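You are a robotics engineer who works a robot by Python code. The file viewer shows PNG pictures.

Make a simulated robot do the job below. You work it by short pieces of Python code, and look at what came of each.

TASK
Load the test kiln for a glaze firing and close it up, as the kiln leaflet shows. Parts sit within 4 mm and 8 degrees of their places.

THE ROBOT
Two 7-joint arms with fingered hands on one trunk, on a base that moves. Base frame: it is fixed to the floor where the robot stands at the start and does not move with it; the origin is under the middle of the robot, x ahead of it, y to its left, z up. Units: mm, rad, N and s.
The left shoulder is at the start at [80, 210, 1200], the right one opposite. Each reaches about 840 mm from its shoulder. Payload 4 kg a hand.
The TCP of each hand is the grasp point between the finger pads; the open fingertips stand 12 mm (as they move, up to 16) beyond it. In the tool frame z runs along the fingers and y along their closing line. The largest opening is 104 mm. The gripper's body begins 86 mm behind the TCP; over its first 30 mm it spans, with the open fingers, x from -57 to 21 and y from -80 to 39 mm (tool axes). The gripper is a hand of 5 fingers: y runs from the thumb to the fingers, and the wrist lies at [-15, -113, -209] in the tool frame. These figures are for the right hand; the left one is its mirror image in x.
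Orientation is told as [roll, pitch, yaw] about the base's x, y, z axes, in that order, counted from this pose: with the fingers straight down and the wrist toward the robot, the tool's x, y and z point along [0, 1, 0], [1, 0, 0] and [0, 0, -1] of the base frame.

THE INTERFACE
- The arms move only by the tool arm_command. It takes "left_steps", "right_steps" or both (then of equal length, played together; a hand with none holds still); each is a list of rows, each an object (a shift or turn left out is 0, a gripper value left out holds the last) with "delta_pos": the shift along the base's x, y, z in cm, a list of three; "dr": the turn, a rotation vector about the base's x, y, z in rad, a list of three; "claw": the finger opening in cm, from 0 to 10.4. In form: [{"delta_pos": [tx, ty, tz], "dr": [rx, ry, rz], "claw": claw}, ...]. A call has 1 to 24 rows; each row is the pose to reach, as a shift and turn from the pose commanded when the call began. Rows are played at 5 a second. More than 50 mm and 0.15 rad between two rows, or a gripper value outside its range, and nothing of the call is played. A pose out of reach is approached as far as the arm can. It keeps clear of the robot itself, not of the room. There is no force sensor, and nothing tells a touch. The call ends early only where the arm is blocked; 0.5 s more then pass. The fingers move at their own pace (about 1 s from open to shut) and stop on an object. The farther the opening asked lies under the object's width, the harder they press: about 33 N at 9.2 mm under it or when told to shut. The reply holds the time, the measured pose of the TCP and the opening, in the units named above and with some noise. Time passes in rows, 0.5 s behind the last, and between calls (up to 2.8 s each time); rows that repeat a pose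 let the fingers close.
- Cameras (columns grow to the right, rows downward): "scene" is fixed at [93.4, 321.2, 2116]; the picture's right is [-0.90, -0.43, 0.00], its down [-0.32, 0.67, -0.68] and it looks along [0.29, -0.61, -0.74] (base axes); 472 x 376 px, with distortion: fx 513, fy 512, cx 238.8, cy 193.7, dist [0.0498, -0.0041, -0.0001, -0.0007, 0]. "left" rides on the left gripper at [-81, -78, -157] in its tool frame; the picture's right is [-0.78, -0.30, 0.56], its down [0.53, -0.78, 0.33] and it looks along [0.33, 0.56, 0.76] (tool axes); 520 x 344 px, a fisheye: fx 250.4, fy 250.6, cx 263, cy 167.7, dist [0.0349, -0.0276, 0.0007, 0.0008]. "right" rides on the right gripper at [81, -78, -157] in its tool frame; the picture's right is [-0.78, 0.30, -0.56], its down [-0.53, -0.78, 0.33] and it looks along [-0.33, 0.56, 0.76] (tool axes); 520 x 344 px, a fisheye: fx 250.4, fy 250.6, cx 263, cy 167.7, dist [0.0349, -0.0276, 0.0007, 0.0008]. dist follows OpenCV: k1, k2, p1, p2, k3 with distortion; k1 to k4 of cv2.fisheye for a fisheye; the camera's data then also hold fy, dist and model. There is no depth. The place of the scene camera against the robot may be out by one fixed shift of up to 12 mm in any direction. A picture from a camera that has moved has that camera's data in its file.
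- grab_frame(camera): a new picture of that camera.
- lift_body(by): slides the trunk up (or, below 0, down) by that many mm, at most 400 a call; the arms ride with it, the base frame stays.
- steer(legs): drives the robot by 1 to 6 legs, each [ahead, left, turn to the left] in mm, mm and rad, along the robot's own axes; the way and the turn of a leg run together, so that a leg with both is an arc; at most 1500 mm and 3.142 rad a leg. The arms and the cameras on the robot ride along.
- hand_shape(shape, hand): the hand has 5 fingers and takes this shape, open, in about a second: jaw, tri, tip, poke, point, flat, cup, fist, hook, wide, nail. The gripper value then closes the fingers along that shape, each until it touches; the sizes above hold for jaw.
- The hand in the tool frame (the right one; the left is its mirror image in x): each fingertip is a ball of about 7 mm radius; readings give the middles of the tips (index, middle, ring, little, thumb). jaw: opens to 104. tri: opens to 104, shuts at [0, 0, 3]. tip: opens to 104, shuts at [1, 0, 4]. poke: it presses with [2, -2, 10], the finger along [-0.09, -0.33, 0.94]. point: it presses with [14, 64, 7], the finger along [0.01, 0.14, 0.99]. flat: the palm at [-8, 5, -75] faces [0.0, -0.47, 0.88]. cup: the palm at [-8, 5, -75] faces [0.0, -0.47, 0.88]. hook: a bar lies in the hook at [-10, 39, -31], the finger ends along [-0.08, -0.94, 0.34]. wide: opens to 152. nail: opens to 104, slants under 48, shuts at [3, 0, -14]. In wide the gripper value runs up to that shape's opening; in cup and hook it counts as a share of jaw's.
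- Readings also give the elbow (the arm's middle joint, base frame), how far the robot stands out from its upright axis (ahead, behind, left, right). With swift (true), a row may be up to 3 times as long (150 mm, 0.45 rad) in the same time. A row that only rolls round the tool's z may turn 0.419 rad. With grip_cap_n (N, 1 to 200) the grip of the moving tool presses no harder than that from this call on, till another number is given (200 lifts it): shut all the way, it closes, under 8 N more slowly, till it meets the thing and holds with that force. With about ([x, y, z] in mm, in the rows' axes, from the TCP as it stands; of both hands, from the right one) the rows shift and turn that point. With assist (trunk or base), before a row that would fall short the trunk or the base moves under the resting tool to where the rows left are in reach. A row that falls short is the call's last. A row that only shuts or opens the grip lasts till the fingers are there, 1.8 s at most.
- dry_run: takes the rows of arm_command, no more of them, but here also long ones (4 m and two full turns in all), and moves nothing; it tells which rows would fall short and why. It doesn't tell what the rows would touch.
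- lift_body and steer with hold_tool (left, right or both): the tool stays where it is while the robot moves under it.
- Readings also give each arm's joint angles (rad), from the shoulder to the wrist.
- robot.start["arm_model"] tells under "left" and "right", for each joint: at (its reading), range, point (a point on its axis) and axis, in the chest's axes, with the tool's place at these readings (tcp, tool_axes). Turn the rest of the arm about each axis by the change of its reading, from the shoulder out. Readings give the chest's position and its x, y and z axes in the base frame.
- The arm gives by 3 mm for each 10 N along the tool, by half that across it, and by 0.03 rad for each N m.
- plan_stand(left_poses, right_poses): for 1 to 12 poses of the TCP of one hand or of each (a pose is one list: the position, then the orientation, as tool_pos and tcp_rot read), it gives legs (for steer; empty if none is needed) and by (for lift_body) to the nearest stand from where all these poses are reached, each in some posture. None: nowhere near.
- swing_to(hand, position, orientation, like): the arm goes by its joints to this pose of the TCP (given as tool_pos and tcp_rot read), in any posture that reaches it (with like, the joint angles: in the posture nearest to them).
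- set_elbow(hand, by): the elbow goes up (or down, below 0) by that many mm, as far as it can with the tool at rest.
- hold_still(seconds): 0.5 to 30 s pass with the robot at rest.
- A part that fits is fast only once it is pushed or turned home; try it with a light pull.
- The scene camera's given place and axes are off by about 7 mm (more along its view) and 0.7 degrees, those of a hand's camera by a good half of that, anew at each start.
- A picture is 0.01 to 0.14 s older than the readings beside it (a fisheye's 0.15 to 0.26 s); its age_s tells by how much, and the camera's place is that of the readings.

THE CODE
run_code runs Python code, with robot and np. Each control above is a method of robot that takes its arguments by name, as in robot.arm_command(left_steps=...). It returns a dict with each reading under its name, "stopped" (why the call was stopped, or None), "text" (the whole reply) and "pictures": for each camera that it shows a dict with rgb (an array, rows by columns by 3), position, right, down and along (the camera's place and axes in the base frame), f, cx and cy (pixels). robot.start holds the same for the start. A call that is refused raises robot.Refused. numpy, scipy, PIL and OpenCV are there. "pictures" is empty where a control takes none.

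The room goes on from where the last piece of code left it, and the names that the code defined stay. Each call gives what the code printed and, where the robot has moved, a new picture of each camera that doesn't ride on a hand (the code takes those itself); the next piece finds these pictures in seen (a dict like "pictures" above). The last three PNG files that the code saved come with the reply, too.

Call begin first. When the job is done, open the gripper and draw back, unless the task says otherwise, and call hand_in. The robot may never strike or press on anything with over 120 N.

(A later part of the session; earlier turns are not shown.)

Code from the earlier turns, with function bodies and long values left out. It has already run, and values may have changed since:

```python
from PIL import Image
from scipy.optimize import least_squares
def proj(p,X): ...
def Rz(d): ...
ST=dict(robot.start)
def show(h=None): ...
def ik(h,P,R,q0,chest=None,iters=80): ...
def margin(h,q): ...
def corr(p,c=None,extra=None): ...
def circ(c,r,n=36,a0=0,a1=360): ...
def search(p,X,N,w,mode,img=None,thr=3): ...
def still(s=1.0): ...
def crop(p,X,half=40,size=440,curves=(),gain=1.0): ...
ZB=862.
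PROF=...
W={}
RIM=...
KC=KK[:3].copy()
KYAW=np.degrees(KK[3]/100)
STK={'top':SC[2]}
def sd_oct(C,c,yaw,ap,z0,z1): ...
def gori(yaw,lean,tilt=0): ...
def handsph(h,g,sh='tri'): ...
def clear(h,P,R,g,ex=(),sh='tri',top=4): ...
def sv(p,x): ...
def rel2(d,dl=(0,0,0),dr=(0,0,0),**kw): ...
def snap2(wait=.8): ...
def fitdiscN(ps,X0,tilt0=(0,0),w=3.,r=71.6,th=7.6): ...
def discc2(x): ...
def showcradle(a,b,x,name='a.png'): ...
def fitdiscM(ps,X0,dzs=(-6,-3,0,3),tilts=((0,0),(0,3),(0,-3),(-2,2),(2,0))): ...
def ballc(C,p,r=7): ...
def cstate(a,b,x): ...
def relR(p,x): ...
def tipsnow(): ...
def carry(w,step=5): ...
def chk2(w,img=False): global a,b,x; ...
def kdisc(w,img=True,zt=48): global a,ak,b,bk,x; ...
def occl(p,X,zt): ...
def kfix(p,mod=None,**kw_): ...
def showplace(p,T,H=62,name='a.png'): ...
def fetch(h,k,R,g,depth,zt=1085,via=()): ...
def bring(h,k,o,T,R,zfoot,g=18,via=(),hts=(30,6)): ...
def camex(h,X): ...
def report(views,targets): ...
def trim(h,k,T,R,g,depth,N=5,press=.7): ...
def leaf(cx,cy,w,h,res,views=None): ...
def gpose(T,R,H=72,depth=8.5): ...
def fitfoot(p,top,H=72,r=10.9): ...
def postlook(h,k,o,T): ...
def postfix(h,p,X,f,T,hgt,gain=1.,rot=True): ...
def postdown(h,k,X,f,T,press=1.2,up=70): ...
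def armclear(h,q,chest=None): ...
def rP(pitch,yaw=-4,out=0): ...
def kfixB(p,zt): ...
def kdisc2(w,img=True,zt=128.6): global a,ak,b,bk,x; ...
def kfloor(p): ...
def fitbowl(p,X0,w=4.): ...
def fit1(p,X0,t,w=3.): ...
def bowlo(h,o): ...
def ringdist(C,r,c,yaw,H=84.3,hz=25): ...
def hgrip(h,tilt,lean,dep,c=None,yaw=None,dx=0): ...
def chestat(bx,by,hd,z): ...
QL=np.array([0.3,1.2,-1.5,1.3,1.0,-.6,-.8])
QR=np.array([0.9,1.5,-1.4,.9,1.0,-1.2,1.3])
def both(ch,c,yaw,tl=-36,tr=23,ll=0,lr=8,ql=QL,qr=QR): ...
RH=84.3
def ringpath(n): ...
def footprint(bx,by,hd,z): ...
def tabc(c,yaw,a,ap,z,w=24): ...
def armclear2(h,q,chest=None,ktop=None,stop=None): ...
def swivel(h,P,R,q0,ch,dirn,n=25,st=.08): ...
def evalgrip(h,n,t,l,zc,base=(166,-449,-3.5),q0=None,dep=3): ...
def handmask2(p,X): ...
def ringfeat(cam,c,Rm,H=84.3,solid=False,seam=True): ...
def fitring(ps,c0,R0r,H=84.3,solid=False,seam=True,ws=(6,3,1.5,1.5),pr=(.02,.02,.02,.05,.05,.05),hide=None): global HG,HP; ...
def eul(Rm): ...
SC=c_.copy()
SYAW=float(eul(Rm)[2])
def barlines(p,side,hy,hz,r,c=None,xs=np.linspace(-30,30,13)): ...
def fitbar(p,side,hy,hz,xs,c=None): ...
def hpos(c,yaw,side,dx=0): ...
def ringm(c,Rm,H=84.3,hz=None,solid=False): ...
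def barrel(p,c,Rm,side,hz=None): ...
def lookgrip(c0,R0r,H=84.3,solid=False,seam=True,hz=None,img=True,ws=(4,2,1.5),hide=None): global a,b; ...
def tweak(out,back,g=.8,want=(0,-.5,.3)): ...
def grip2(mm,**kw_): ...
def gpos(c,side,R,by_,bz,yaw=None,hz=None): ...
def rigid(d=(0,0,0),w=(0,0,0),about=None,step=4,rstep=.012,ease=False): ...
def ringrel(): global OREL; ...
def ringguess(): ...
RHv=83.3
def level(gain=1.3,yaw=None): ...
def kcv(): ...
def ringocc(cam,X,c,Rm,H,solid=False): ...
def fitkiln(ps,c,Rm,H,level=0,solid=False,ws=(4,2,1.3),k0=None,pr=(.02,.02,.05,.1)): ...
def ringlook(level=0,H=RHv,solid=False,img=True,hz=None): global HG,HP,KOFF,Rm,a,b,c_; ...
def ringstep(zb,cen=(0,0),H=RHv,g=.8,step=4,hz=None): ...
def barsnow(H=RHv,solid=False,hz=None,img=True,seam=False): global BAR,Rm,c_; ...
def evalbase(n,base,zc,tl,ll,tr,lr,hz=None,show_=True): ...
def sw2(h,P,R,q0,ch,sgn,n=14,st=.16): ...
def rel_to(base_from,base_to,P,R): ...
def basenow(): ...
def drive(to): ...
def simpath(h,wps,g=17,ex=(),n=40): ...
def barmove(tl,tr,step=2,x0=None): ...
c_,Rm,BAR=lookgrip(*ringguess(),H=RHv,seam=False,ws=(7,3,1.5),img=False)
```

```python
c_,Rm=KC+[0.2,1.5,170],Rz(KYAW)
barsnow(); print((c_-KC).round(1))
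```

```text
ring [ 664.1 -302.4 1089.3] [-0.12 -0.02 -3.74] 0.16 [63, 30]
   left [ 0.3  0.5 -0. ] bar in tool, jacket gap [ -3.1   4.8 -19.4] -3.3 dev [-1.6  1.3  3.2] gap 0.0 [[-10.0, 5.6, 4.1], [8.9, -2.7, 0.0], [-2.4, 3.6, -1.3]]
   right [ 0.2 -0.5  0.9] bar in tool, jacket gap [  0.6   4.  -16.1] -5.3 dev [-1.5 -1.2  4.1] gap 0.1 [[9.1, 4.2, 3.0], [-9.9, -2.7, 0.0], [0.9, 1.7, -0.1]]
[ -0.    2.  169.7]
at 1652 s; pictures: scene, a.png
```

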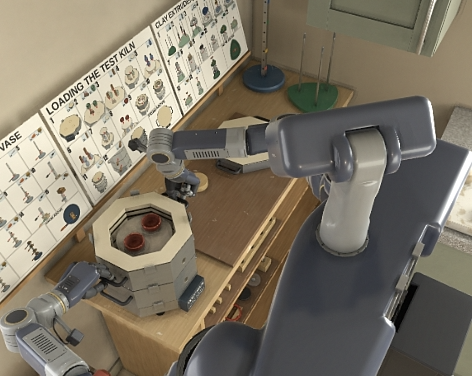

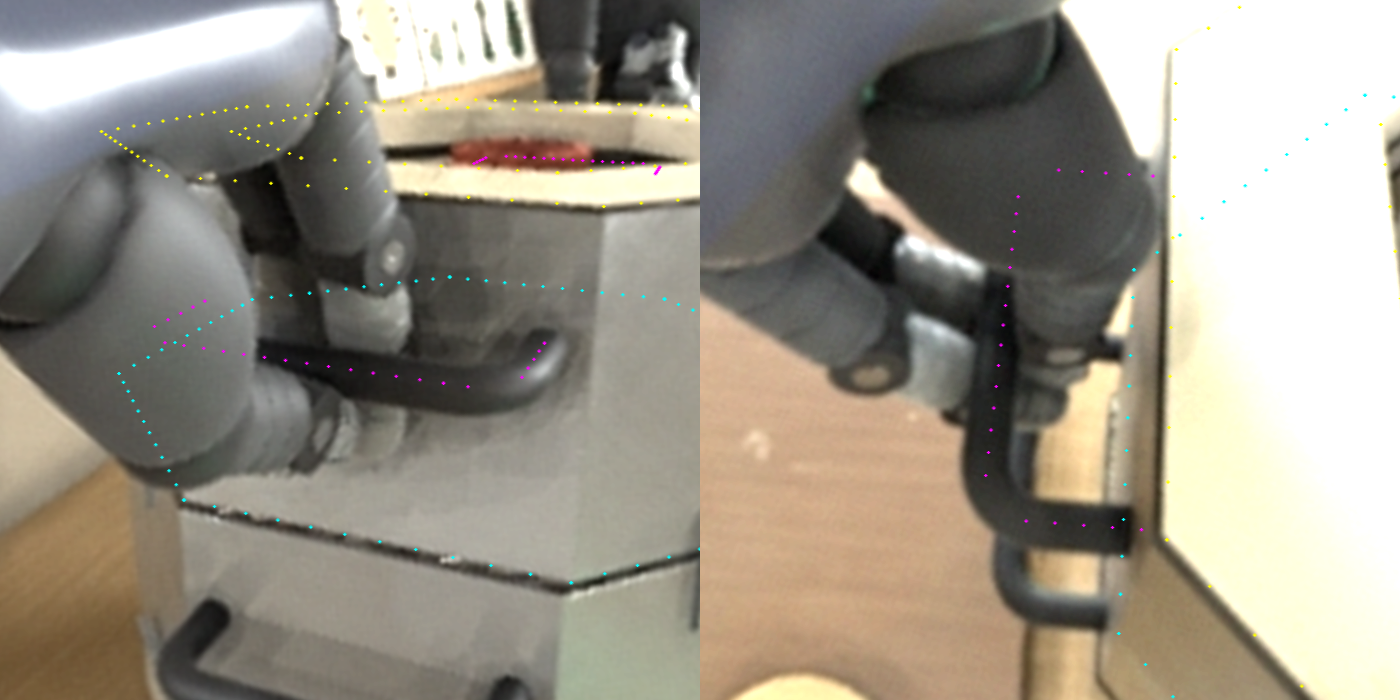

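```python
grip2(7); still(1.5); barsnow(img=False)
barmove((1.5,-8),(1,-8)); grip2(17); barsnow()
```

```text
ring [ 663.9 -303.1 1089.7] [-0.07 -0.54 -4.09] 0.22 [63, 31]
   left [ 1.2  0.5 -0.1] bar in tool, jacket gap [ -3.    7.9 -20.5] -1.5 dev [-0.8  2.5  0.8] gap 5.0 [[-9.6, 10.5, 4.2], [7.8, 9.8, 4.9], [-0.2, -10.9, 1.9]]
   right [-0.3  0.  -0.3] bar in tool, jacket gap [  1.2   0.2 -17.9] -2.5 dev [-3.3 -4.   0.2] gap 8.2 [[8.9, 10.1, 4.0], [-8.8, 10.4, 3.2], [-0.6, -10.9, 4.3]]
ring [ 663.9 -303.1 1090. ] [ 0.02 -0.48 -4.08] 0.21 [65, 33]
   left [ 1.   0.2 -0.1] bar in tool, jacket gap [-3.2  3.2 -8.1] 1.3 dev [-0.5  3.6  0.2] gap 14.9 [[-8.6, 14.7, 3.8], [8.9, 14.6, 3.5], [-0.4, -16.1, 3.6]]
   right [-0.7  0.3 -1. ] bar in tool, jacket gap [ 0.9 -0.1 -7.1] -0.1 dev [-3.5 -5.  -0.2] gap 18.1 [[9.1, 14.7, 4.3], [-8.8, 15.1, 2.7], [-0.1, -16.4, 1.7]]
at 1660 s; pictures: scene, a.png
```

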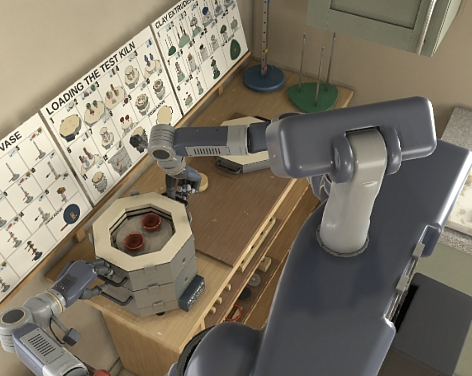

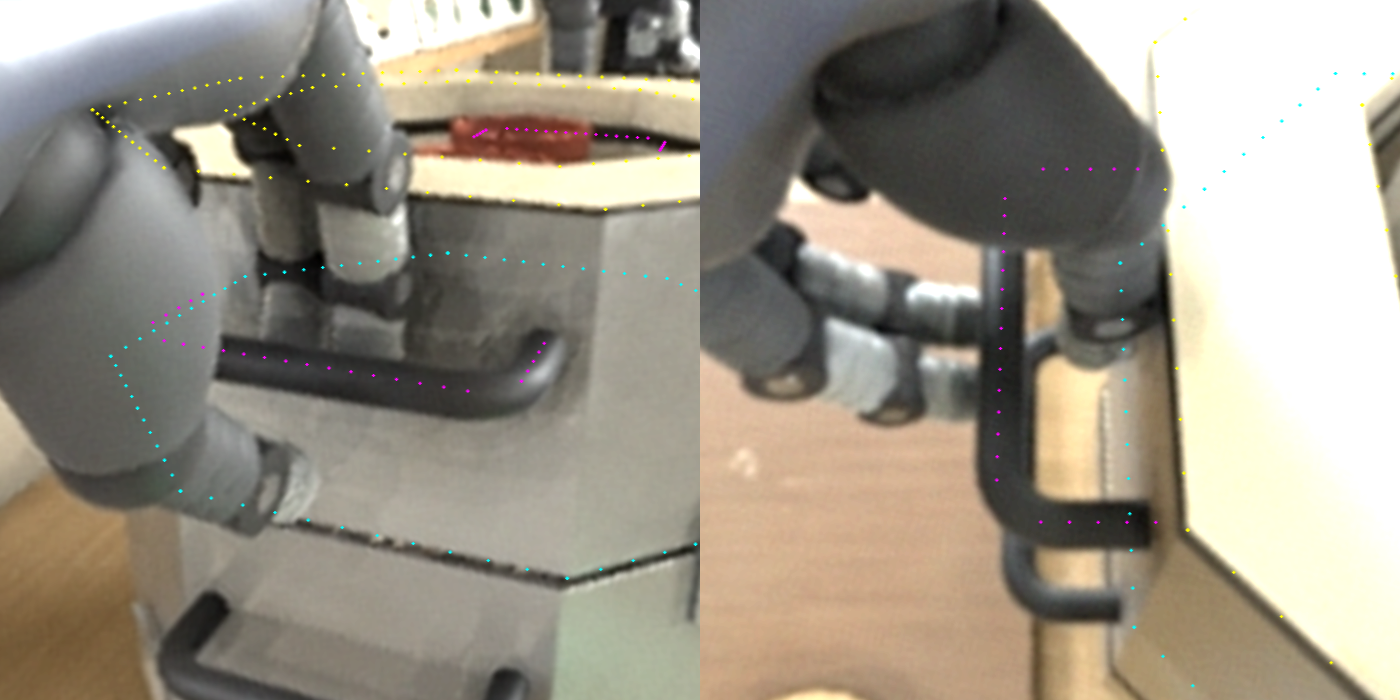

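```python
barmove((0,2),(-.3,2)); barsnow(img=False)
barmove((0,55),(0,55),step=8); still(.5); barsnow(); show()
STK['kiln']=KC[2]+2*RH; STK['top']=SC[2]-2*RH; print(STK,SC,SYAW)
```

```text
ring [ 664.5 -301.9 1090.4] [-0.06  0.05 -3.73] 0.18 [64, 35]
   left [ 0.1 -0.5 -0.1] bar in tool, jacket gap [-3.3 -1.4  0.8] 2.7 dev [-1.2  2.3  0.2] gap 15.6 [[-8.6, 14.7, 3.8], [8.6, 16.8, 5.3], [-0.4, -16.1, 3.6]]
   right [ 0.   0.3 -0.6] bar in tool, jacket gap [0.7 1.7 0.2] 1.4 dev [-1.6 -1.3  0.2] gap 17.0 [[9.1, 14.7, 4.3], [-8.8, 15.1, 2.7], [0.7, -17.1, 3.2]]
ring [ 664.2 -302.8 1089.7] [-0.01  0.06 -3.78] 0.15 [104, 47]
   left [-0.   0.  -0.1] bar in tool, jacket gap [-2.8 -1.5 54.2] 43.6 dev [-1.5  0.5 -0.1] gap 15.6 [[-8.6, 14.7, 3.8], [9.1, 15.7, 3.7], [-0.4, -16.1, 3.6]]
   right [ 0.  -0.3  0.9] bar in tool, jacket gap [ 1.2 -0.  54.6] 35.7 dev [-1.8 -2.3  0.7] gap 16.9 [[9.1, 14.7, 4.3], [-8.8, 15.1, 2.7], [0.1, -16.6, 2.8]]
left [ 680.9 -123.  1105.5] [ -1.9 -36.7 -94.4] gap 15.6 q [ 0.48  0.9  -0.91  0.81  1.97 -1.42 -1.59] elb [ 427.8  175.9 1217.6]
right [ 652.  -473.5 1112. ] [ -1.6  22.2 -95.7] gap 16.9 q [ 0.68  1.35 -1.46  1.13  1.1  -1.7   1.97] elb [ 363.9 -563.2 1343.9]
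base [117.3, -118.2, -0.113] chest [121.5, -122.4, 1412.6] t 1665.8
{'top': np.float64(902.3936579135374), 'kiln': np.float64(1088.123753528)} [ 656.7  -911.63 1070.99] -3.37
at 1666 s; pictures: scene, a.png
```

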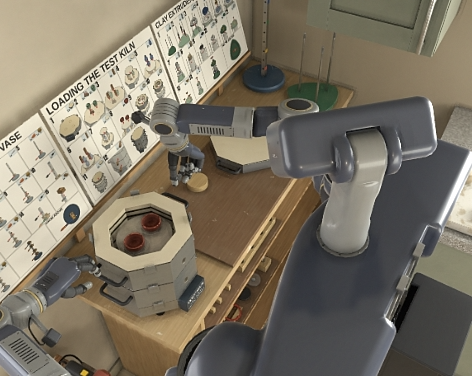

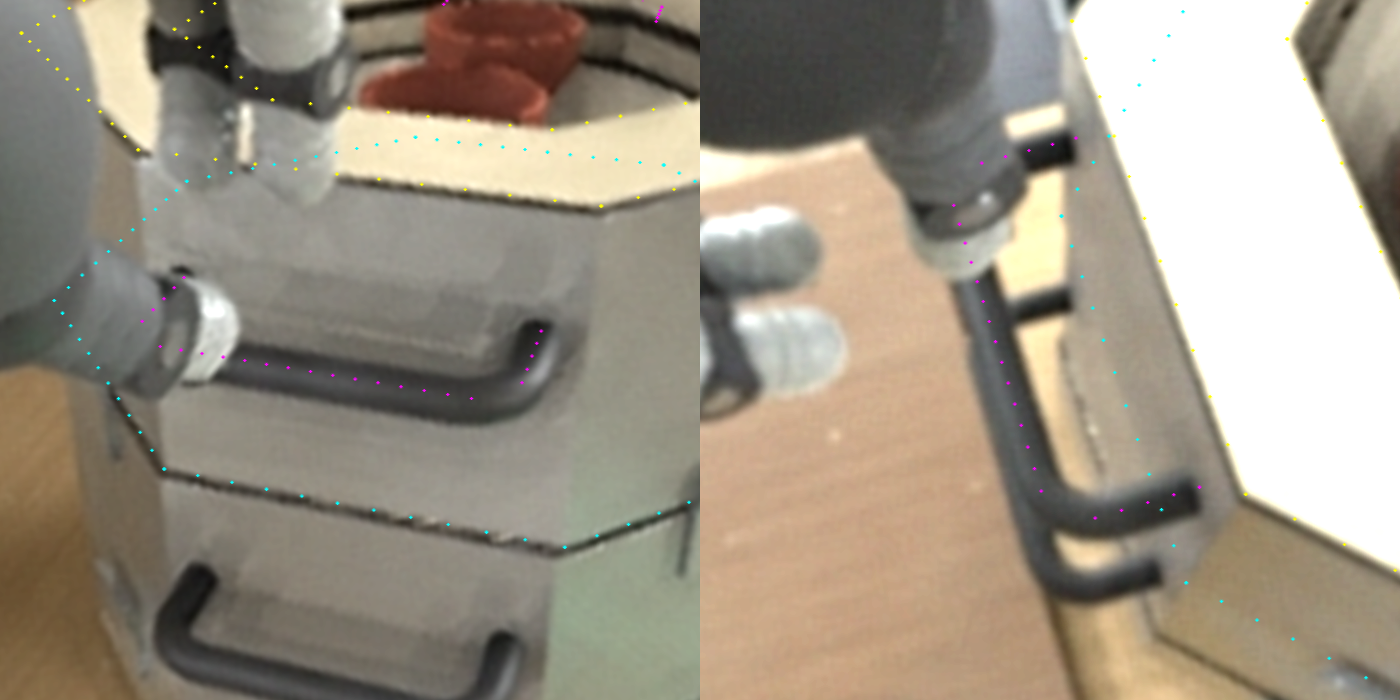

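```python
KTOP2=c_.copy(); KR2=Rm.copy()
rel2((0,0,70),step=15); show()
```

```text
left [ 679.7 -122.5 1176.4] [ -1.8 -36.6 -94.6] gap 15.6 q [ 0.53  0.97 -0.9   0.97  1.97 -1.42 -1.4 ] elb [ 433.6  190.1 1230.8]
right [ 652.5 -472.3 1183.1] [ -1.6  22.2 -95.7] gap 16.9 q [ 0.68  1.48 -1.39  1.16  1.18 -1.82  1.96] elb [ 369.  -563.9 1378. ]
base [117.3, -118.2, -0.113] chest [121.6, -123.2, 1411.8] t 1667.2
at 1667 s; pictures: scene
```

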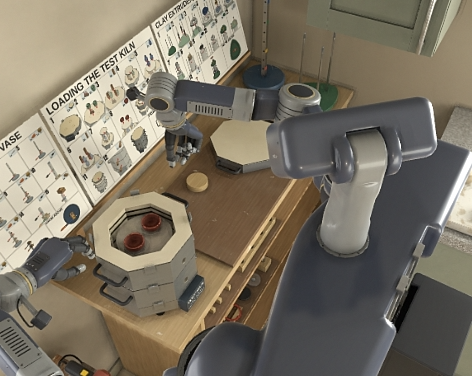

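```python
im=leaf(0,0,620,460,.42); Image.fromarray(im).save('a.png'); print(im.shape)
```

```text
(1096, 1477, 3)
at 1667 s; pictures: a.png
```

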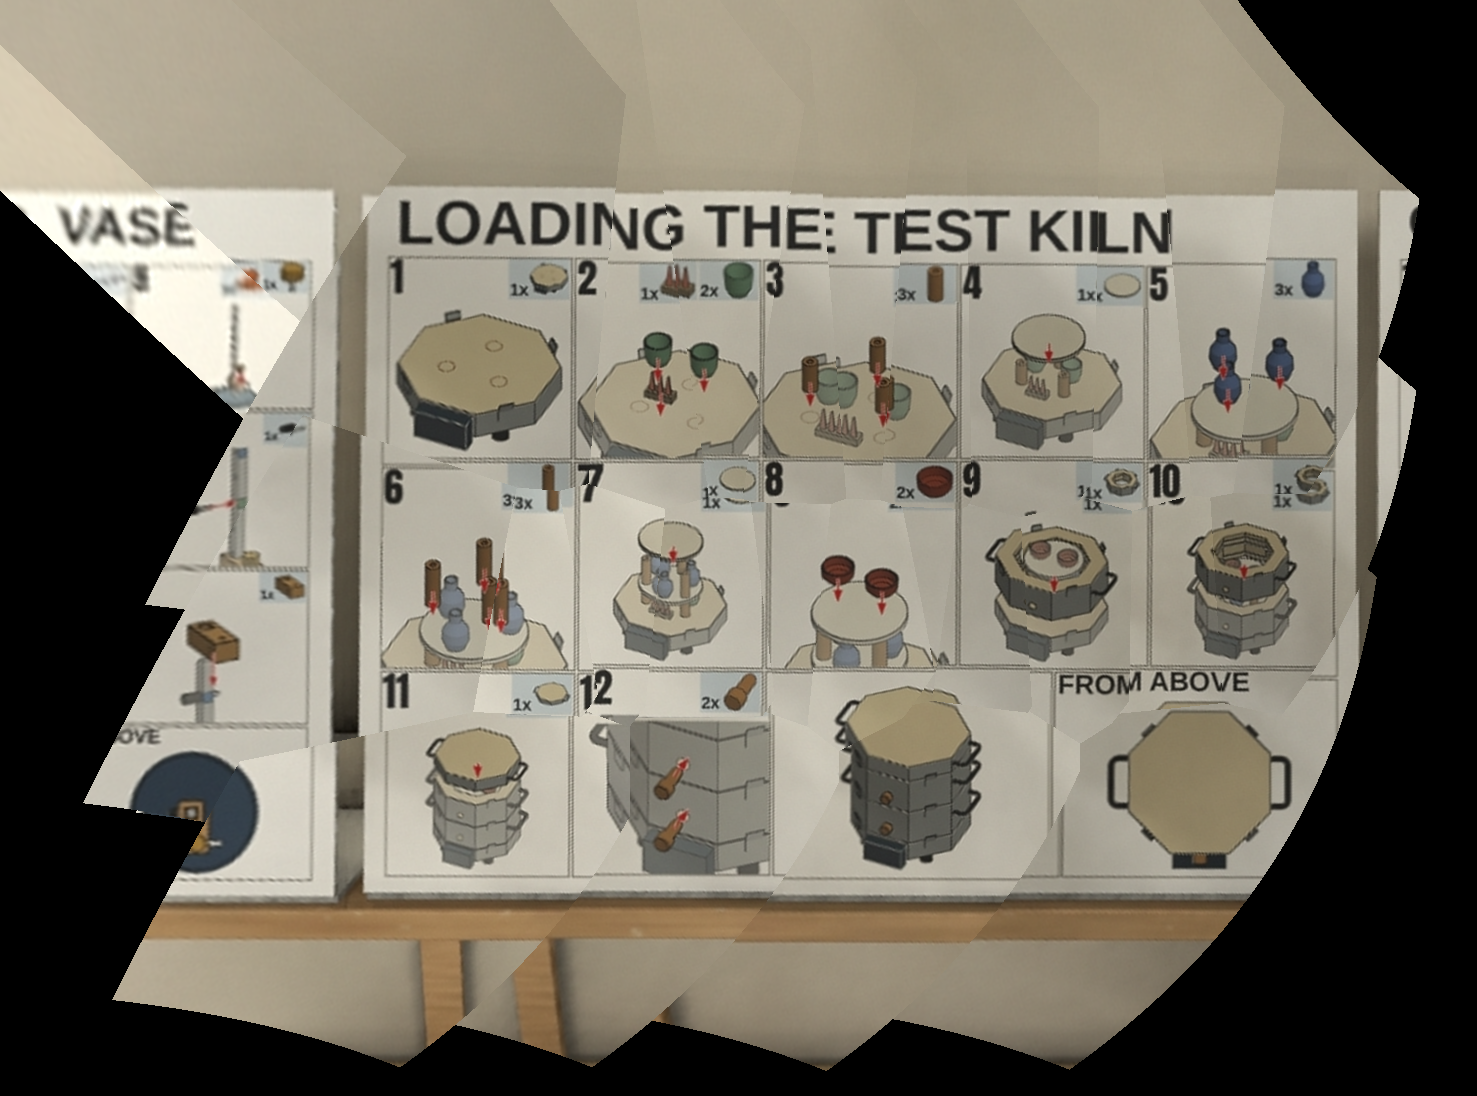

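```python
rel2((0,0,60),dl=(0,-50,30),step=15); still(.5); show()
a,b=snap2()
cv_=[circ(W['bowl1'][0]+[0,0,PROF['bowl'][-1][1] if False else 23],RIM['bowl'][0] if False else 24,30)[0]] if False else []
print(RIM,PROF['bowl'])
Image.fromarray(np.hstack([crop(corr(a),KC+[0,0,150],130,760,[],1.1),crop(corr(b),KC+[0,0,150],130,760,[],1.1)])).save('a.png')
```

```text
left [ 679.9 -173.7 1265.2] [ -1.8 -36.6 -94.4] gap 15.6 q [ 0.44  1.1  -0.88  1.06  1.99 -1.34 -1.18] elb [ 463.3  175.1 1270.5]
right [ 652.1 -472.1 1242.5] [ -1.6  22.2 -95.7] gap 16.9 q [ 0.68  1.64 -1.44  1.14  1.35 -1.84  1.96] elb [ 366.9 -566.9 1433.8]
base [117.3, -118.2, -0.113] chest [122.0, -123.7, 1419.0] t 1669.6
{'postS': (48, 3.9, 'up', 3), 'postT': (72, 3.9, 'up', 3), 'cup': (38, 19.4, 'bridge', 1), 'bowl': (22, 23.35, 'bridge', 0.5), 'vase': (62, 7.1, 'up', 3)} [(0, 15), (10, 23), (22, 25)]
at 1670 s; pictures: scene, a.png
```

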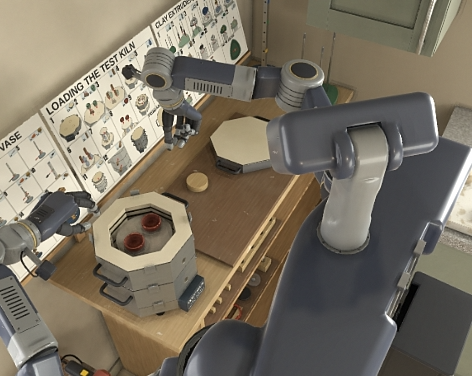

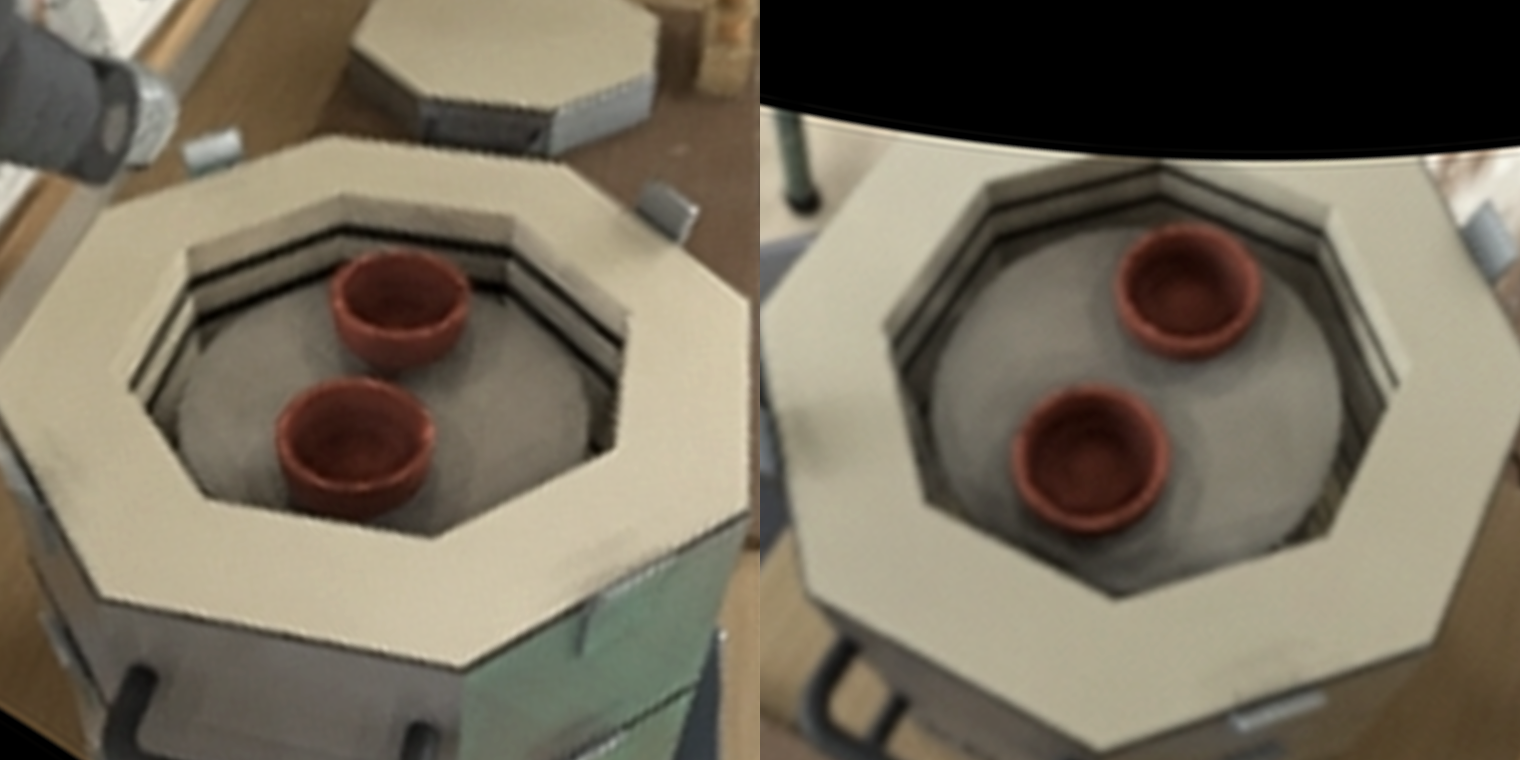

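```python
c2,R2_,e,n=fitring([a,b],KTOP2,KR2,H=RHv,seam=False,ws=(4,2,1.5)); print(c2.round(1),eul(R2_),e,n)
def fitcirc(ps,c0,r,mode,ws=(3,2,1.3),fixz=True,mask=None):
    qs=[corr(p) for p in ps]; x=np.zeros(3)
    for w in ws:
        ob=[]
        for p,q in zip(ps,qs):
            X,N=circ(np.zeros(3),r,60); Xw=X+c0+x; T=np.cross([0,0,1.],N)
            m_,n_,ok=search(q,Xw,(N,T),w,mode,thr=3)
            if mask is not None: ok&=mask(q,Xw,N)
            ob.append((q,X[ok],m_[ok],n_[ok]))
        g=lambda y:np.r_[np.concatenate([((proj(q,X+c0+y)-m_)*n_).sum(1) for q,X,m_,n_ in ob if len(X)]),y*np.array([.01,.01,1 if fixz else .01])]
        s=least_squares(g,x,loss='cauchy',f_scale=.5); x=s.x
    return c0+x,round(float(np.sqrt(np.median(s.fun**2))),2),[len(o[1]) for o in ob]
cv_=[np.vstack([circ(W[k][0]+[0,0,23],23.35,30)[0] for k in ('bowl1','bowl2')]),circ(W['shelf2'][0]+[0,0,8.5],71.6,60)[0],ringm(c2,R2_,RHv)[0]]
for k in ('bowl1','bowl2'):
    c1,e,n=fitcirc([a,b],W[k][0]+[0,0,23],23.35,'bridge',fixz=False); print(k,((c1-KC)@Rz(KYAW)).round(1),((W[k][0]-KC)@Rz(KYAW)).round(1),e,n)
Image.fromarray(np.hstack([crop(corr(a),KC+[0,0,150],100,760,cv_,1.1),crop(corr(b),KC+[0,0,150],100,760,cv_,1.1)])).save('a.png')
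```

```text
[ 663.8 -302.5 1090. ] [ 0.11  0.22 -3.86] 0.24 [134, 86]
bowl1 [ -0.6  36.2 160.7] [ -0.1  35.2 137.2] 0.15 [53, 60]
bowl2 [  0.3 -36.1 160.8] [  1.6 -36.5 137.2] 0.2 [60, 56]
at 1670 s; pictures: a.png
```

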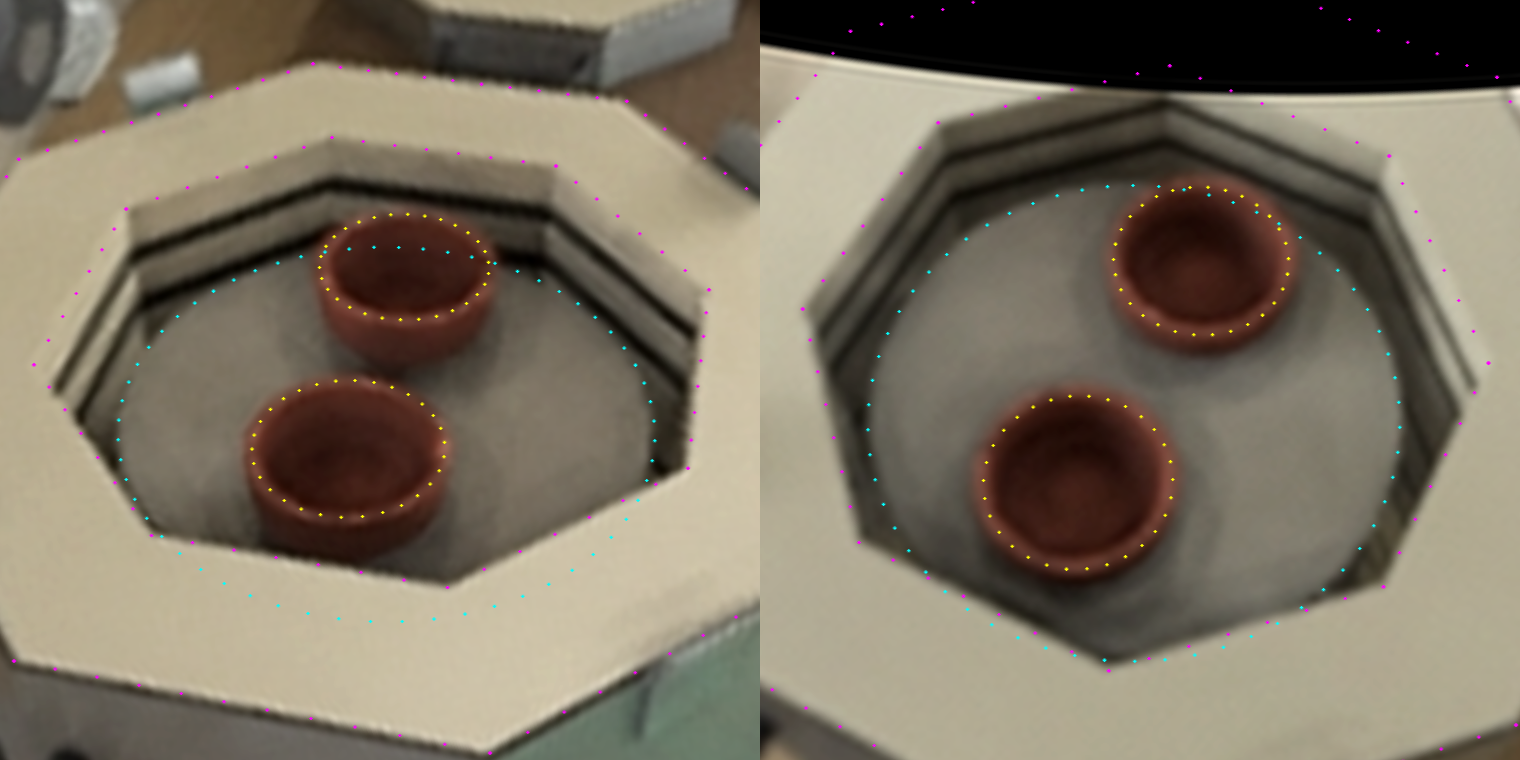

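```python
LIDC=np.array([SC[0],SC[1],902.4]); LH=40.; LHZ=11.
print(QL,QR, {k:ST[k] for k in ST if 'stand' in k or 'out' in k})
for tl in (0,-5,-10,-15,-20,-28,-36):
    R=gori(SYAW-90,0,tl); o=[]
    for (by,bz,g) in ((-.3,1,17),(.7,-6.5,17),(3,-12,10),(4,-18,10)):
        P=gpos(LIDC,1,R,by,bz,hz=LHZ); S=handsph('left',g,'tri'); C=S[:,:3]@R.T+P
        o.append((round(float((sd_oct(C,LIDC,SYAW,119.8,ZB,LIDC[2])-S[:,3]).min()),1),round(float((C[:,2]-ZB-S[:,3]).min()),1)))
    print('L',tl,o,clear('left',P,R,10,('stack','handles','board')))
for tr in (-10,-5,0,5,10,15,23):
    R=gori(SYAW-90,0,tr); o=[]
    for (by,bz,g) in ((-.3,1,17),(.7,-6.5,17),(2,-12.5,10),(4,-16,10)):
        P=gpos(LIDC,-1,R,by,bz,hz=LHZ); S=handsph('right',g,'tri'); C=S[:,:3]@R.T+P
        o.append((round(float((sd_oct(C,LIDC,SYAW,119.8,ZB,LIDC[2])-S[:,3]).min()),1),round(float((C[:,2]-ZB-S[:,3]).min()),1)))
    print('R',tr,o,clear('right',P,R,10,('stack','handles','board')))
```

```text
[ 0.3  1.2 -1.5  1.3  1.  -0.6 -0.8] [ 0.9  1.5 -1.4  0.9  1.  -1.2  1.3] {'stands out': [629.0, 270.0, 408.0, 477.0], "left joints allow a turn about the tool's z of": [1.047, -3.84], 'left hand out of reach, approached as far as the arm can': 'row 6 (row 6: joint 1 at its end (1 is at the shoulder); short by 10.0 mm and 0.07 rad)', "right joints allow a turn about the tool's z of": [0.698, -3.316]}
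L 0 [(-7.6, 19.3), (-8.7, 11.8), (-7.2, 6.2), (-7.9, 0.2)] [(63.3, 'leaflet'), (64.1, 'ledge'), (172.0, 'kiln'), (183.2, 'block')]
L -5 [(-5.8, 19.3), (-7.4, 11.8), (-5.5, 6.3), (-6.7, 0.2)] [(60.9, 'leaflet'), (63.7, 'ledge'), (155.8, 'kiln'), (178.4, 'tab')]
L -10 [(-4.4, 18.0), (-6.0, 10.4), (-3.9, 5.0), (-5.1, -1.1)] [(63.8, 'ledge'), (90.6, 'leaflet'), (140.6, 'kiln'), (163.9, 'tab')]
L -15 [(-2.1, 16.6), (-4.9, 9.1), (-2.8, 3.8), (-3.8, -2.3)] [(64.1, 'ledge'), (126.6, 'kiln'), (128.3, 'leaflet'), (151.5, 'tab')]
L -20 [(0.2, 15.4), (-3.8, 8.0), (-1.8, 2.8), (-2.9, -3.2)] [(66.1, 'ledge'), (113.7, 'kiln'), (141.8, 'tab'), (164.9, 'shelf2')]
L -28 [(3.5, 13.4), (-1.8, 6.3), (-1.2, 1.4), (-3.1, -4.3)] [(73.9, 'ledge'), (96.0, 'kiln'), (133.0, 'tab'), (150.1, 'shelf1')]
L -36 [(6.3, 11.7), (1.0, 5.0), (-0.0, 0.5), (-2.8, -4.9)] [(82.1, 'kiln'), (87.4, 'ledge'), (133.7, 'tab'), (134.1, 'shelf1')]
R -10 [(-6.9, 18.0), (-9.1, 10.4), (-9.8, 4.7), (-11.4, 0.9)] [(26.5, 'ledge'), (110.8, 'leaflet'), (114.1, 'block'), (122.0, 'plug2')]
R -5 [(-4.5, 19.3), (-8.0, 11.8), (-9.0, 5.9), (-10.7, 2.2)] [(22.1, 'ledge'), (87.0, 'leaflet'), (115.0, 'block'), (123.2, 'plug2')]
R 0 [(-2.3, 19.3), (-5.5, 11.8), (-6.8, 5.7), (-10.0, 2.2)] [(19.3, 'ledge'), (89.4, 'leaflet'), (116.0, 'block'), (124.5, 'plug2')]
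R 5 [(-0.1, 18.0), (-4.7, 10.6), (-5.7, 4.8), (-8.0, 1.5)] [(17.8, 'ledge'), (77.8, 'leaflet'), (116.9, 'block'), (125.8, 'plug2')]
R 10 [(1.7, 16.6), (-3.1, 9.4), (-4.5, 4.0), (-7.3, 0.9)] [(17.3, 'ledge'), (62.7, 'leaflet'), (117.9, 'block'), (127.1, 'plug2')]
R 15 [(3.5, 15.4), (-1.3, 8.4), (-3.5, 3.4), (-6.3, 0.6)] [(17.2, 'ledge'), (51.0, 'leaflet'), (118.9, 'block'), (128.5, 'plug2')]
R 23 [(5.9, 13.5), (1.1, 6.9), (-1.8, 2.7), (-5.2, 0.3)] [(17.1, 'ledge'), (39.6, 'leaflet'), (120.5, 'block'), (130.8, 'plug2')]
at 1670 s; pictures: none, as the robot has not moved
```

```python
def scanL(base,zc,tl,lean=0):
    ch=chestat(*base,zc); R=gori(SYAW-90,lean,tl); P=gpos(LIDC,1,R,3,-12,hz=LHZ)
    q,e,er=ik('left',P,R,QL,ch)
    if e>1 or er>.01: 
        return 'no %.0f'%e
    L=sw2('left',P,R,q,ch,-1,n=12,st=.1)[::-1]+sw2('left',P,R,q,ch,1,n=16,st=.1)[1:]
    return ' '.join('%.1f:%d'%(q[2],armclear2('left',q,ch)[0][0]) for q,_ in L[::2])+' | q4 %.2f'%q[3]+' mg %.2f'%max(margin('left',q).min() for q,_ in L)
for base in ((172,-450,-7),(162,-450,-20)):
    for tl in (-10,-20,-30):
        for zc in (1200,1280,1340,1400):
            print(base,tl,zc,scanL(base,zc,tl))
```

```text
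(172, -450, -7) -10 1200 -2.1:-6 -1.8:-21 -1.6:-41 -1.3:-61 -1.1:-49 -0.8:-30 -0.5:-12 -0.2:2 0.1:16 0.4:30 0.7:43 1.0:53 | q4 0.54 mg 0.51
(172, -450, -7) -10 1280 -1.9:16 -1.6:9 -1.4:4 -1.1:1 -0.8:3 -0.5:5 -0.2:10 0.1:17 0.4:25 0.7:34 1.0:41 | q4 0.23 mg 0.19
(172, -450, -7) -10 1340 no 13
(172, -450, -7) -10 1400 no 36
(172, -450, -7) -20 1200 -1.9:-44 -1.6:-56 -1.4:-74 -1.2:-62 -0.9:-45 -0.6:-31 -0.3:-18 0.0:-3 0.3:9 0.6:22 0.9:33 | q4 0.62 mg 0.59
(172, -450, -7) -20 1280 -1.7:-20 -1.4:-22 -1.2:-27 -0.9:-28 -0.6:-22 -0.3:-14 -0.0:-5 0.3:4 0.6:11 0.9:18 1.2:25 | q4 0.30 mg 0.27
(172, -450, -7) -20 1340 no 12
(172, -450, -7) -20 1400 no 37
(172, -450, -7) -30 1200 -1.7:-77 -1.4:-79 -1.2:-68 -0.9:-54 -0.6:-46 -0.4:-33 -0.0:-20 0.3:-7 0.6:4 0.9:15 1.2:23 | q4 0.64 mg 0.60
(172, -450, -7) -30 1280 -1.4:-42 -1.2:-38 -0.9:-37 -0.6:-33 -0.3:-27 -0.0:-20 0.2:-12 0.5:-5 0.8:0 1.1:5 | q4 0.25 mg 0.22
(172, -450, -7) -30 1340 no 16
(172, -450, -7) -30 1400 no 43
(162, -450, -20) -10 1200 -2.2:6 -2.0:-10 -1.8:-30 -1.5:-56 -1.3:-90 -1.0:-79 -0.7:-49 -0.4:-18 -0.1:2 0.2:22 0.5:40 0.8:57 | q4 0.88 mg 0.85
(162, -450, -20) -10 1280 -2.1:16 -1.9:1 -1.7:-17 -1.4:-36 -1.1:-53 -0.8:-44 -0.5:-18 -0.2:-1 0.1:14 0.4:30 0.7:46 1.0:58 | q4 0.69 mg 0.65
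(162, -450, -20) -10 1340 -1.9:27 -1.7:14 -1.4:2 -1.2:-3 -0.9:-5 -0.6:1 -0.3:8 0.0:18 0.3:29 0.6:42 0.9:53 | q4 0.43 mg 0.40
(162, -450, -20) -10 1400 no 8
(162, -450, -20) -20 1200 -2.0:-40 -1.8:-57 -1.6:-71 -1.4:-99 -1.1:-88 -0.9:-61 -0.6:-37 -0.2:-18 0.1:0 0.4:16 0.7:32 1.0:46 | q4 0.94 mg 0.90
(162, -450, -20) -20 1280 -1.9:-30 -1.7:-45 -1.5:-54 -1.2:-67 -0.9:-51 -0.6:-34 -0.3:-19 -0.0:-4 0.3:9 0.6:22 0.9:35 | q4 0.72 mg 0.68
(162, -450, -20) -20 1340 -1.7:-13 -1.5:-22 -1.2:-27 -0.9:-25 -0.7:-23 -0.4:-16 -0.0:-5 0.3:6 0.6:16 0.9:26 1.2:35 | q4 0.44 mg 0.40
(162, -450, -20) -20 1400 no 9
(162, -450, -20) -30 1200 -1.8:-78 -1.6:-93 -1.4:-107 -1.2:-91 -0.9:-68 -0.6:-49 -0.3:-35 -0.0:-19 0.3:-3 0.6:11 0.9:23 | q4 0.94 mg 0.90
(162, -450, -20) -30 1280 -1.6:-68 -1.3:-76 -1.1:-62 -0.8:-49 -0.5:-39 -0.2:-26 0.1:-13 0.4:-1 0.7:11 1.0:21 | q4 0.68 mg 0.65
(162, -450, -20) -30 1340 -1.3:-38 -1.1:-41 -0.8:-37 -0.5:-30 -0.2:-22 0.1:-14 0.4:-6 0.7:1 1.0:8 1.3:14 | q4 0.34 mg 0.31
(162, -450, -20) -30 1400 no 17
at 1670 s; pictures: none, as the robot has not moved
```

```python
import types
G=dict(globals())
print([k for k,v in G.items() if isinstance(v,types.FunctionType)])
for base in ((172,-450,-7),(162,-450,-20)):
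    for tl,ln in ((-15,-10),(-15,-20),(-25,-20),(-15,10)):
        for zc in (1280,1340):
            print(base,tl,ln,zc,scanL(base,zc,tl,ln))
print(gori(SYAW-90,-20,0)@[15,-113,-209])
```

```text
['save', 'least_squares', 'camR', 'ray', 'proj', 'onz', 'tri', 'px', 'grab', 'topview', 'rpy2R', 'R2rpy', 'rv', 'Rz', 'Ry', 'Rx', 'upd', 'pose', 'show', 'orth', 'fk', 'ik', 'margin', 'cur', 'mkrows', 'torows', 'path', 'move', 'rel', 'rect', 'onplane', 'align', 'viewpose', 'steer', 'lift', 'panel', 'lookpose', 'ori', 'snap', 'chk', 'mosaic', 'map_coordinates', 'gaussian_filter1d', 'corr', 'gray', 'circ', 'search', 'octa', 'kiln_model', 'fftconvolve', 'markfind', 'calib', 'viewfix', 'still', 'swing', 'dry', 'go', 'fuse', 'handeye', 'm', 'stack', 'grip', 'shape', 'sideview', 'mm', 'visible', 'fitcirc', 'crop', 'cyl', 'seg', 'box', 'uncrop', 'U', 'setpack', 'handsph', 'clear', 'fit1', 'topof', 'overlay', 'allrims', 'tipsw', 'approach', 'close', 'inhand', 'kw', 'kinv', 'handmask', 'kfix', 'kcurves', 'lineup', 'setdown', 'packc', 'ringc', 'US', 'loc', 'sd_oct', 'sd_box', '_clear', 'gori', 'pickup', 'bestik', 'survey', 'report', 'pathclear', '_fit1', 'fitdisc', 'discc', 'fitdisc5', 'camposes', 'jt', 'discdist', 'cradle', 'tier2', 'clr', 'lpt', '_hs', 'cradleT', 'cradleP', 'handhand', 'spot', 'relocate', 'sv', 'path2', 'play2', 'rel2', 'snap2', 'fitdiscN', 'discc2', 'showcradle', 'fitdiscM', 'f', 'ballc', 'cstate', 'relR', 'tipsnow', 'carry', 'chk2', 'kdisc', 'occl', '_kfix', 'showplace', 'fetch', 'bring', 'camex', 'trim', 'leaf', 'gpose', 'fitfoot', 'postlook', 'postfix', 'postdown', 'armclear', 'rP', 'kfixB', 'kdisc2', 'kfloor', 'fitbowl', '_fit1b', 'bowlo', 'hpos', 'ringdist', 'hgrip', 'chestat', 'both', 'ringpath', 'footprint', 'tabc', 'armclear2', 'swivel', 'evalgrip', 'ringm',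 'handmask2', 'ringfeat', 'fitring', 'eul', 'barlines', 'fitbar', 'barrel', 'lookgrip', 'tweak', 'grip2', 'gpos', 'rigid', 'ringrel', 'ringguess', 'level', 'kcv', 'ringocc', 'fitkiln', 'ringlook', 'ringstep', 'barmove', 'barsnow', 'evalbase', 'sw2', 'rel_to', 'basenow', 'drive', 'simpath', 'scanL']
(172, -450, -7) -15 -10 1280 no 12
(172, -450, -7) -15 -10 1340 no 30
(172, -450, -7) -15 -20 1280 no 32
(172, -450, -7) -15 -20 1340 no 49
(172, -450, -7) -25 -20 1280 no 32
(172, -450, -7) -25 -20 1340 no 51
(172, -450, -7) -15 10 1280 -2.0:-3 -1.8:-13 -1.6:-21 -1.3:-35 -1.1:-33 -0.8:-14 -0.5:0 -0.1:12 0.2:24 0.5:36 0.8:45 1.1:54 | q4 0.58 mg 0.54
(172, -450, -7) -15 10 1340 -1.7:13 -1.4:11 -1.1:8 -0.9:8 -0.6:11 -0.3:16 0.0:22 0.3:29 0.6:36 0.9:42 1.2:47 | q4 0.24 mg 0.21
(162, -450, -20) -15 -10 1280 -1.8:-12 -1.6:-26 -1.3:-39 -1.0:-44 -0.7:-35 -0.4:-28 -0.1:-16 0.2:-2 0.5:11 0.8:24 1.1:28 | q4 0.44 mg 0.40
(162, -450, -20) -15 -10 1340 no 4
(162, -450, -20) -15 -20 1280 no 6
(162, -450, -20) -15 -20 1340 no 23
(162, -450, -20) -25 -20 1280 no 7
(162, -450, -20) -25 -20 1340 no 26
(162, -450, -20) -15 10 1280 -2.1:3 -2.0:-6 -1.9:-19 -1.7:-37 -1.5:-53 -1.2:-67 -0.9:-41 -0.6:-11 -0.3:5 0.1:20 0.4:34 0.7:47 1.0:59 | q4 0.89 mg 0.86
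(162, -450, -20) -15 10 1340 -2.0:6 -1.8:-5 -1.6:-16 -1.4:-22 -1.1:-31 -0.8:-22 -0.5:-3 -0.2:9 0.1:22 0.4:34 0.8:45 1.1:56 | q4 0.67 mg 0.64
[ 92.07 107.77 191.27]
at 1670 s; pictures: none, as the robot has not moved
```

```python
for base in ((172,-450,-7),(162,-450,-20)):
    for tl,ln in ((-10,10),(-15,15),(-15,25),(-25,25)):
        for zc in (1320,1360,1400,1440):
            print(base,tl,ln,zc,scanL(base,zc,tl,ln))
```

```text
(172, -450, -7) -10 10 1320 -2.0:28 -1.8:20 -1.5:14 -1.3:9 -1.0:7 -0.7:12 -0.4:19 -0.1:27 0.2:36 0.5:45 0.8:54 1.1:61 | q4 0.36 mg 0.32
(172, -450, -7) -10 10 1360 no 3
(172, -450, -7) -10 10 1400 no 20
(172, -450, -7) -10 10 1440 no 40
(172, -450, -7) -15 15 1320 -1.8:3 -1.7:0 -1.4:-7 -1.2:-13 -0.9:-7 -0.6:7 -0.3:17 0.0:28 0.4:37 0.7:46 1.0:55 | q4 0.51 mg 0.47
(172, -450, -7) -15 15 1360 -1.6:21 -1.4:18 -1.1:17 -0.8:18 -0.6:21 -0.3:25 0.0:31 0.3:37 0.7:43 1.0:48 1.3:53 | q4 0.24 mg 0.20
(172, -450, -7) -15 15 1400 no 13
(172, -450, -7) -15 15 1440 no 34
(172, -450, -7) -15 25 1320 -2.0:9 -1.9:8 -1.9:7 -1.8:4 -1.6:-7 -1.3:-21 -1.0:-11 -0.7:9 -0.4:32 -0.1:43 0.3:52 0.6:61 0.9:69 | q4 0.66 mg 0.62
(172, -450, -7) -15 25 1360 -1.6:18 -1.5:17 -1.3:13 -1.1:13 -0.8:21 -0.5:32 -0.1:41 0.2:50 0.5:57 0.9:63 1.2:69 | q4 0.45 mg 0.41
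(172, -450, -7) -15 25 1400 no 1
(172, -450, -7) -15 25 1440 no 25
(172, -450, -7) -25 25 1320 -2.4:5 -2.2:-5 -2.0:-10 -1.8:-17 -1.7:-24 -1.6:-30 -1.5:-33 -1.4:-33 -1.3:-28 -1.1:-19 | q4 0.63 mg 0.60
(172, -450, -7) -25 25 1360 -2.4:13 -2.2:7 -1.9:3 -1.7:1 -1.5:2 -1.3:2 -1.1:4 -0.9:9 -0.7:17 | q4 0.39 mg 0.35
(172, -450, -7) -25 25 1400 no 7
(172, -450, -7) -25 25 1440 no 31
(162, -450, -20) -10 10 1320 -2.1:29 -2.0:17 -1.8:2 -1.6:-13 -1.3:-29 -1.0:-41 -0.7:-21 -0.4:6 -0.1:21 0.2:35 0.6:49 0.9:62 | q4 0.74 mg 0.71
(162, -450, -20) -10 10 1360 -2.0:33 -1.9:21 -1.6:9 -1.4:0 -1.1:-4 -0.8:-3 -0.5:9 -0.2:21 0.1:33 0.4:45 0.8:57 1.1:67 | q4 0.57 mg 0.54
(162, -450, -20) -10 10 1400 -1.9:42 -1.6:34 -1.4:29 -1.1:26 -0.8:27 -0.5:30 -0.2:35 0.1:42 0.4:50 0.7:57 1.0:65 | q4 0.32 mg 0.28
(162, -450, -20) -10 10 1440 no 10
(162, -450, -20) -15 15 1320 -2.0:4 -2.0:0 -1.9:-8 -1.8:-20 -1.5:-32 -1.3:-49 -1.0:-33 -0.6:-6 -0.3:13 0.0:26 0.3:38 0.7:50 1.0:60 | q4 0.83 mg 0.79
(162, -450, -20) -15 15 1360 -1.9:3 -1.7:-3 -1.6:-9 -1.3:-14 -1.1:-18 -0.7:-6 -0.4:10 -0.1:23 0.2:33 0.6:44 0.9:54 | q4 0.66 mg 0.63
(162, -450, -20) -15 15 1400 -1.6:14 -1.4:11 -1.2:11 -1.0:11 -0.7:15 -0.4:21 -0.0:28 0.3:37 0.6:45 0.9:53 1.2:60 | q4 0.43 mg 0.39
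(162, -450, -20) -15 15 1440 no 4
(162, -450, -20) -15 25 1320 -2.0:-1 -2.0:-9 -1.9:-15 -1.8:-22 -1.7:-29 -1.5:-43 -1.3:-44 -1.0:-21 -0.7:4 -0.4:31 -0.0:43 0.3:52 0.6:62 0.9:70 | q4 0.93 mg 0.89
(162, -450, -20) -15 25 1360 -1.9:0 -1.8:-2 -1.8:-4 -1.7:-5 -1.7:-7 -1.6:-10 -1.4:-20 -1.2:-21 -0.8:-2 -0.5:21 -0.2:37 0.1:48 0.5:57 0.8:66 | q4 0.77 mg 0.74
(162, -450, -20) -15 25 1400 -2.4:44 -2.1:31 -1.9:22 -1.8:18 -1.7:16 -1.6:16 -1.6:15 -1.5:14 -1.5:14 -1.4:13 -1.3:12 | q4 0.56 mg 0.53
(162, -450, -20) -15 25 1440 -2.5:53 -2.2:48 -2.0:43 -1.7:40 -1.5:37 -1.3:36 -1.1:36 -0.8:38 -0.6:40 -0.3:44 | q4 0.22 mg 0.19
(162, -450, -20) -25 25 1320 -2.4:0 -2.1:-22 -1.9:-38 -1.7:-47 -1.6:-52 -1.6:-54 -1.6:-55 -1.6:-55 -1.6:-56 -1.6:-56 -1.6:-57 -1.6:-57 -1.5:-59 | q4 0.90 mg 0.87
(162, -450, -20) -25 25 1360 -2.4:5 -2.1:-8 -1.9:-18 -1.7:-22 -1.6:-25 -1.5:-30 -1.4:-34 -1.3:-34 -1.2:-32 -1.1:-24 -0.9:-11 | q4 0.72 mg 0.69
(162, -450, -20) -25 25 1400 -2.5:16 -2.2:7 -2.0:0 -1.7:-2 -1.5:-2 -1.4:0 -1.2:2 -1.0:6 -0.8:12 -0.5:19 | q4 0.48 mg 0.44
(162, -450, -20) -25 25 1440 no 3
at 1670 s; pictures: none, as the robot has not moved
```

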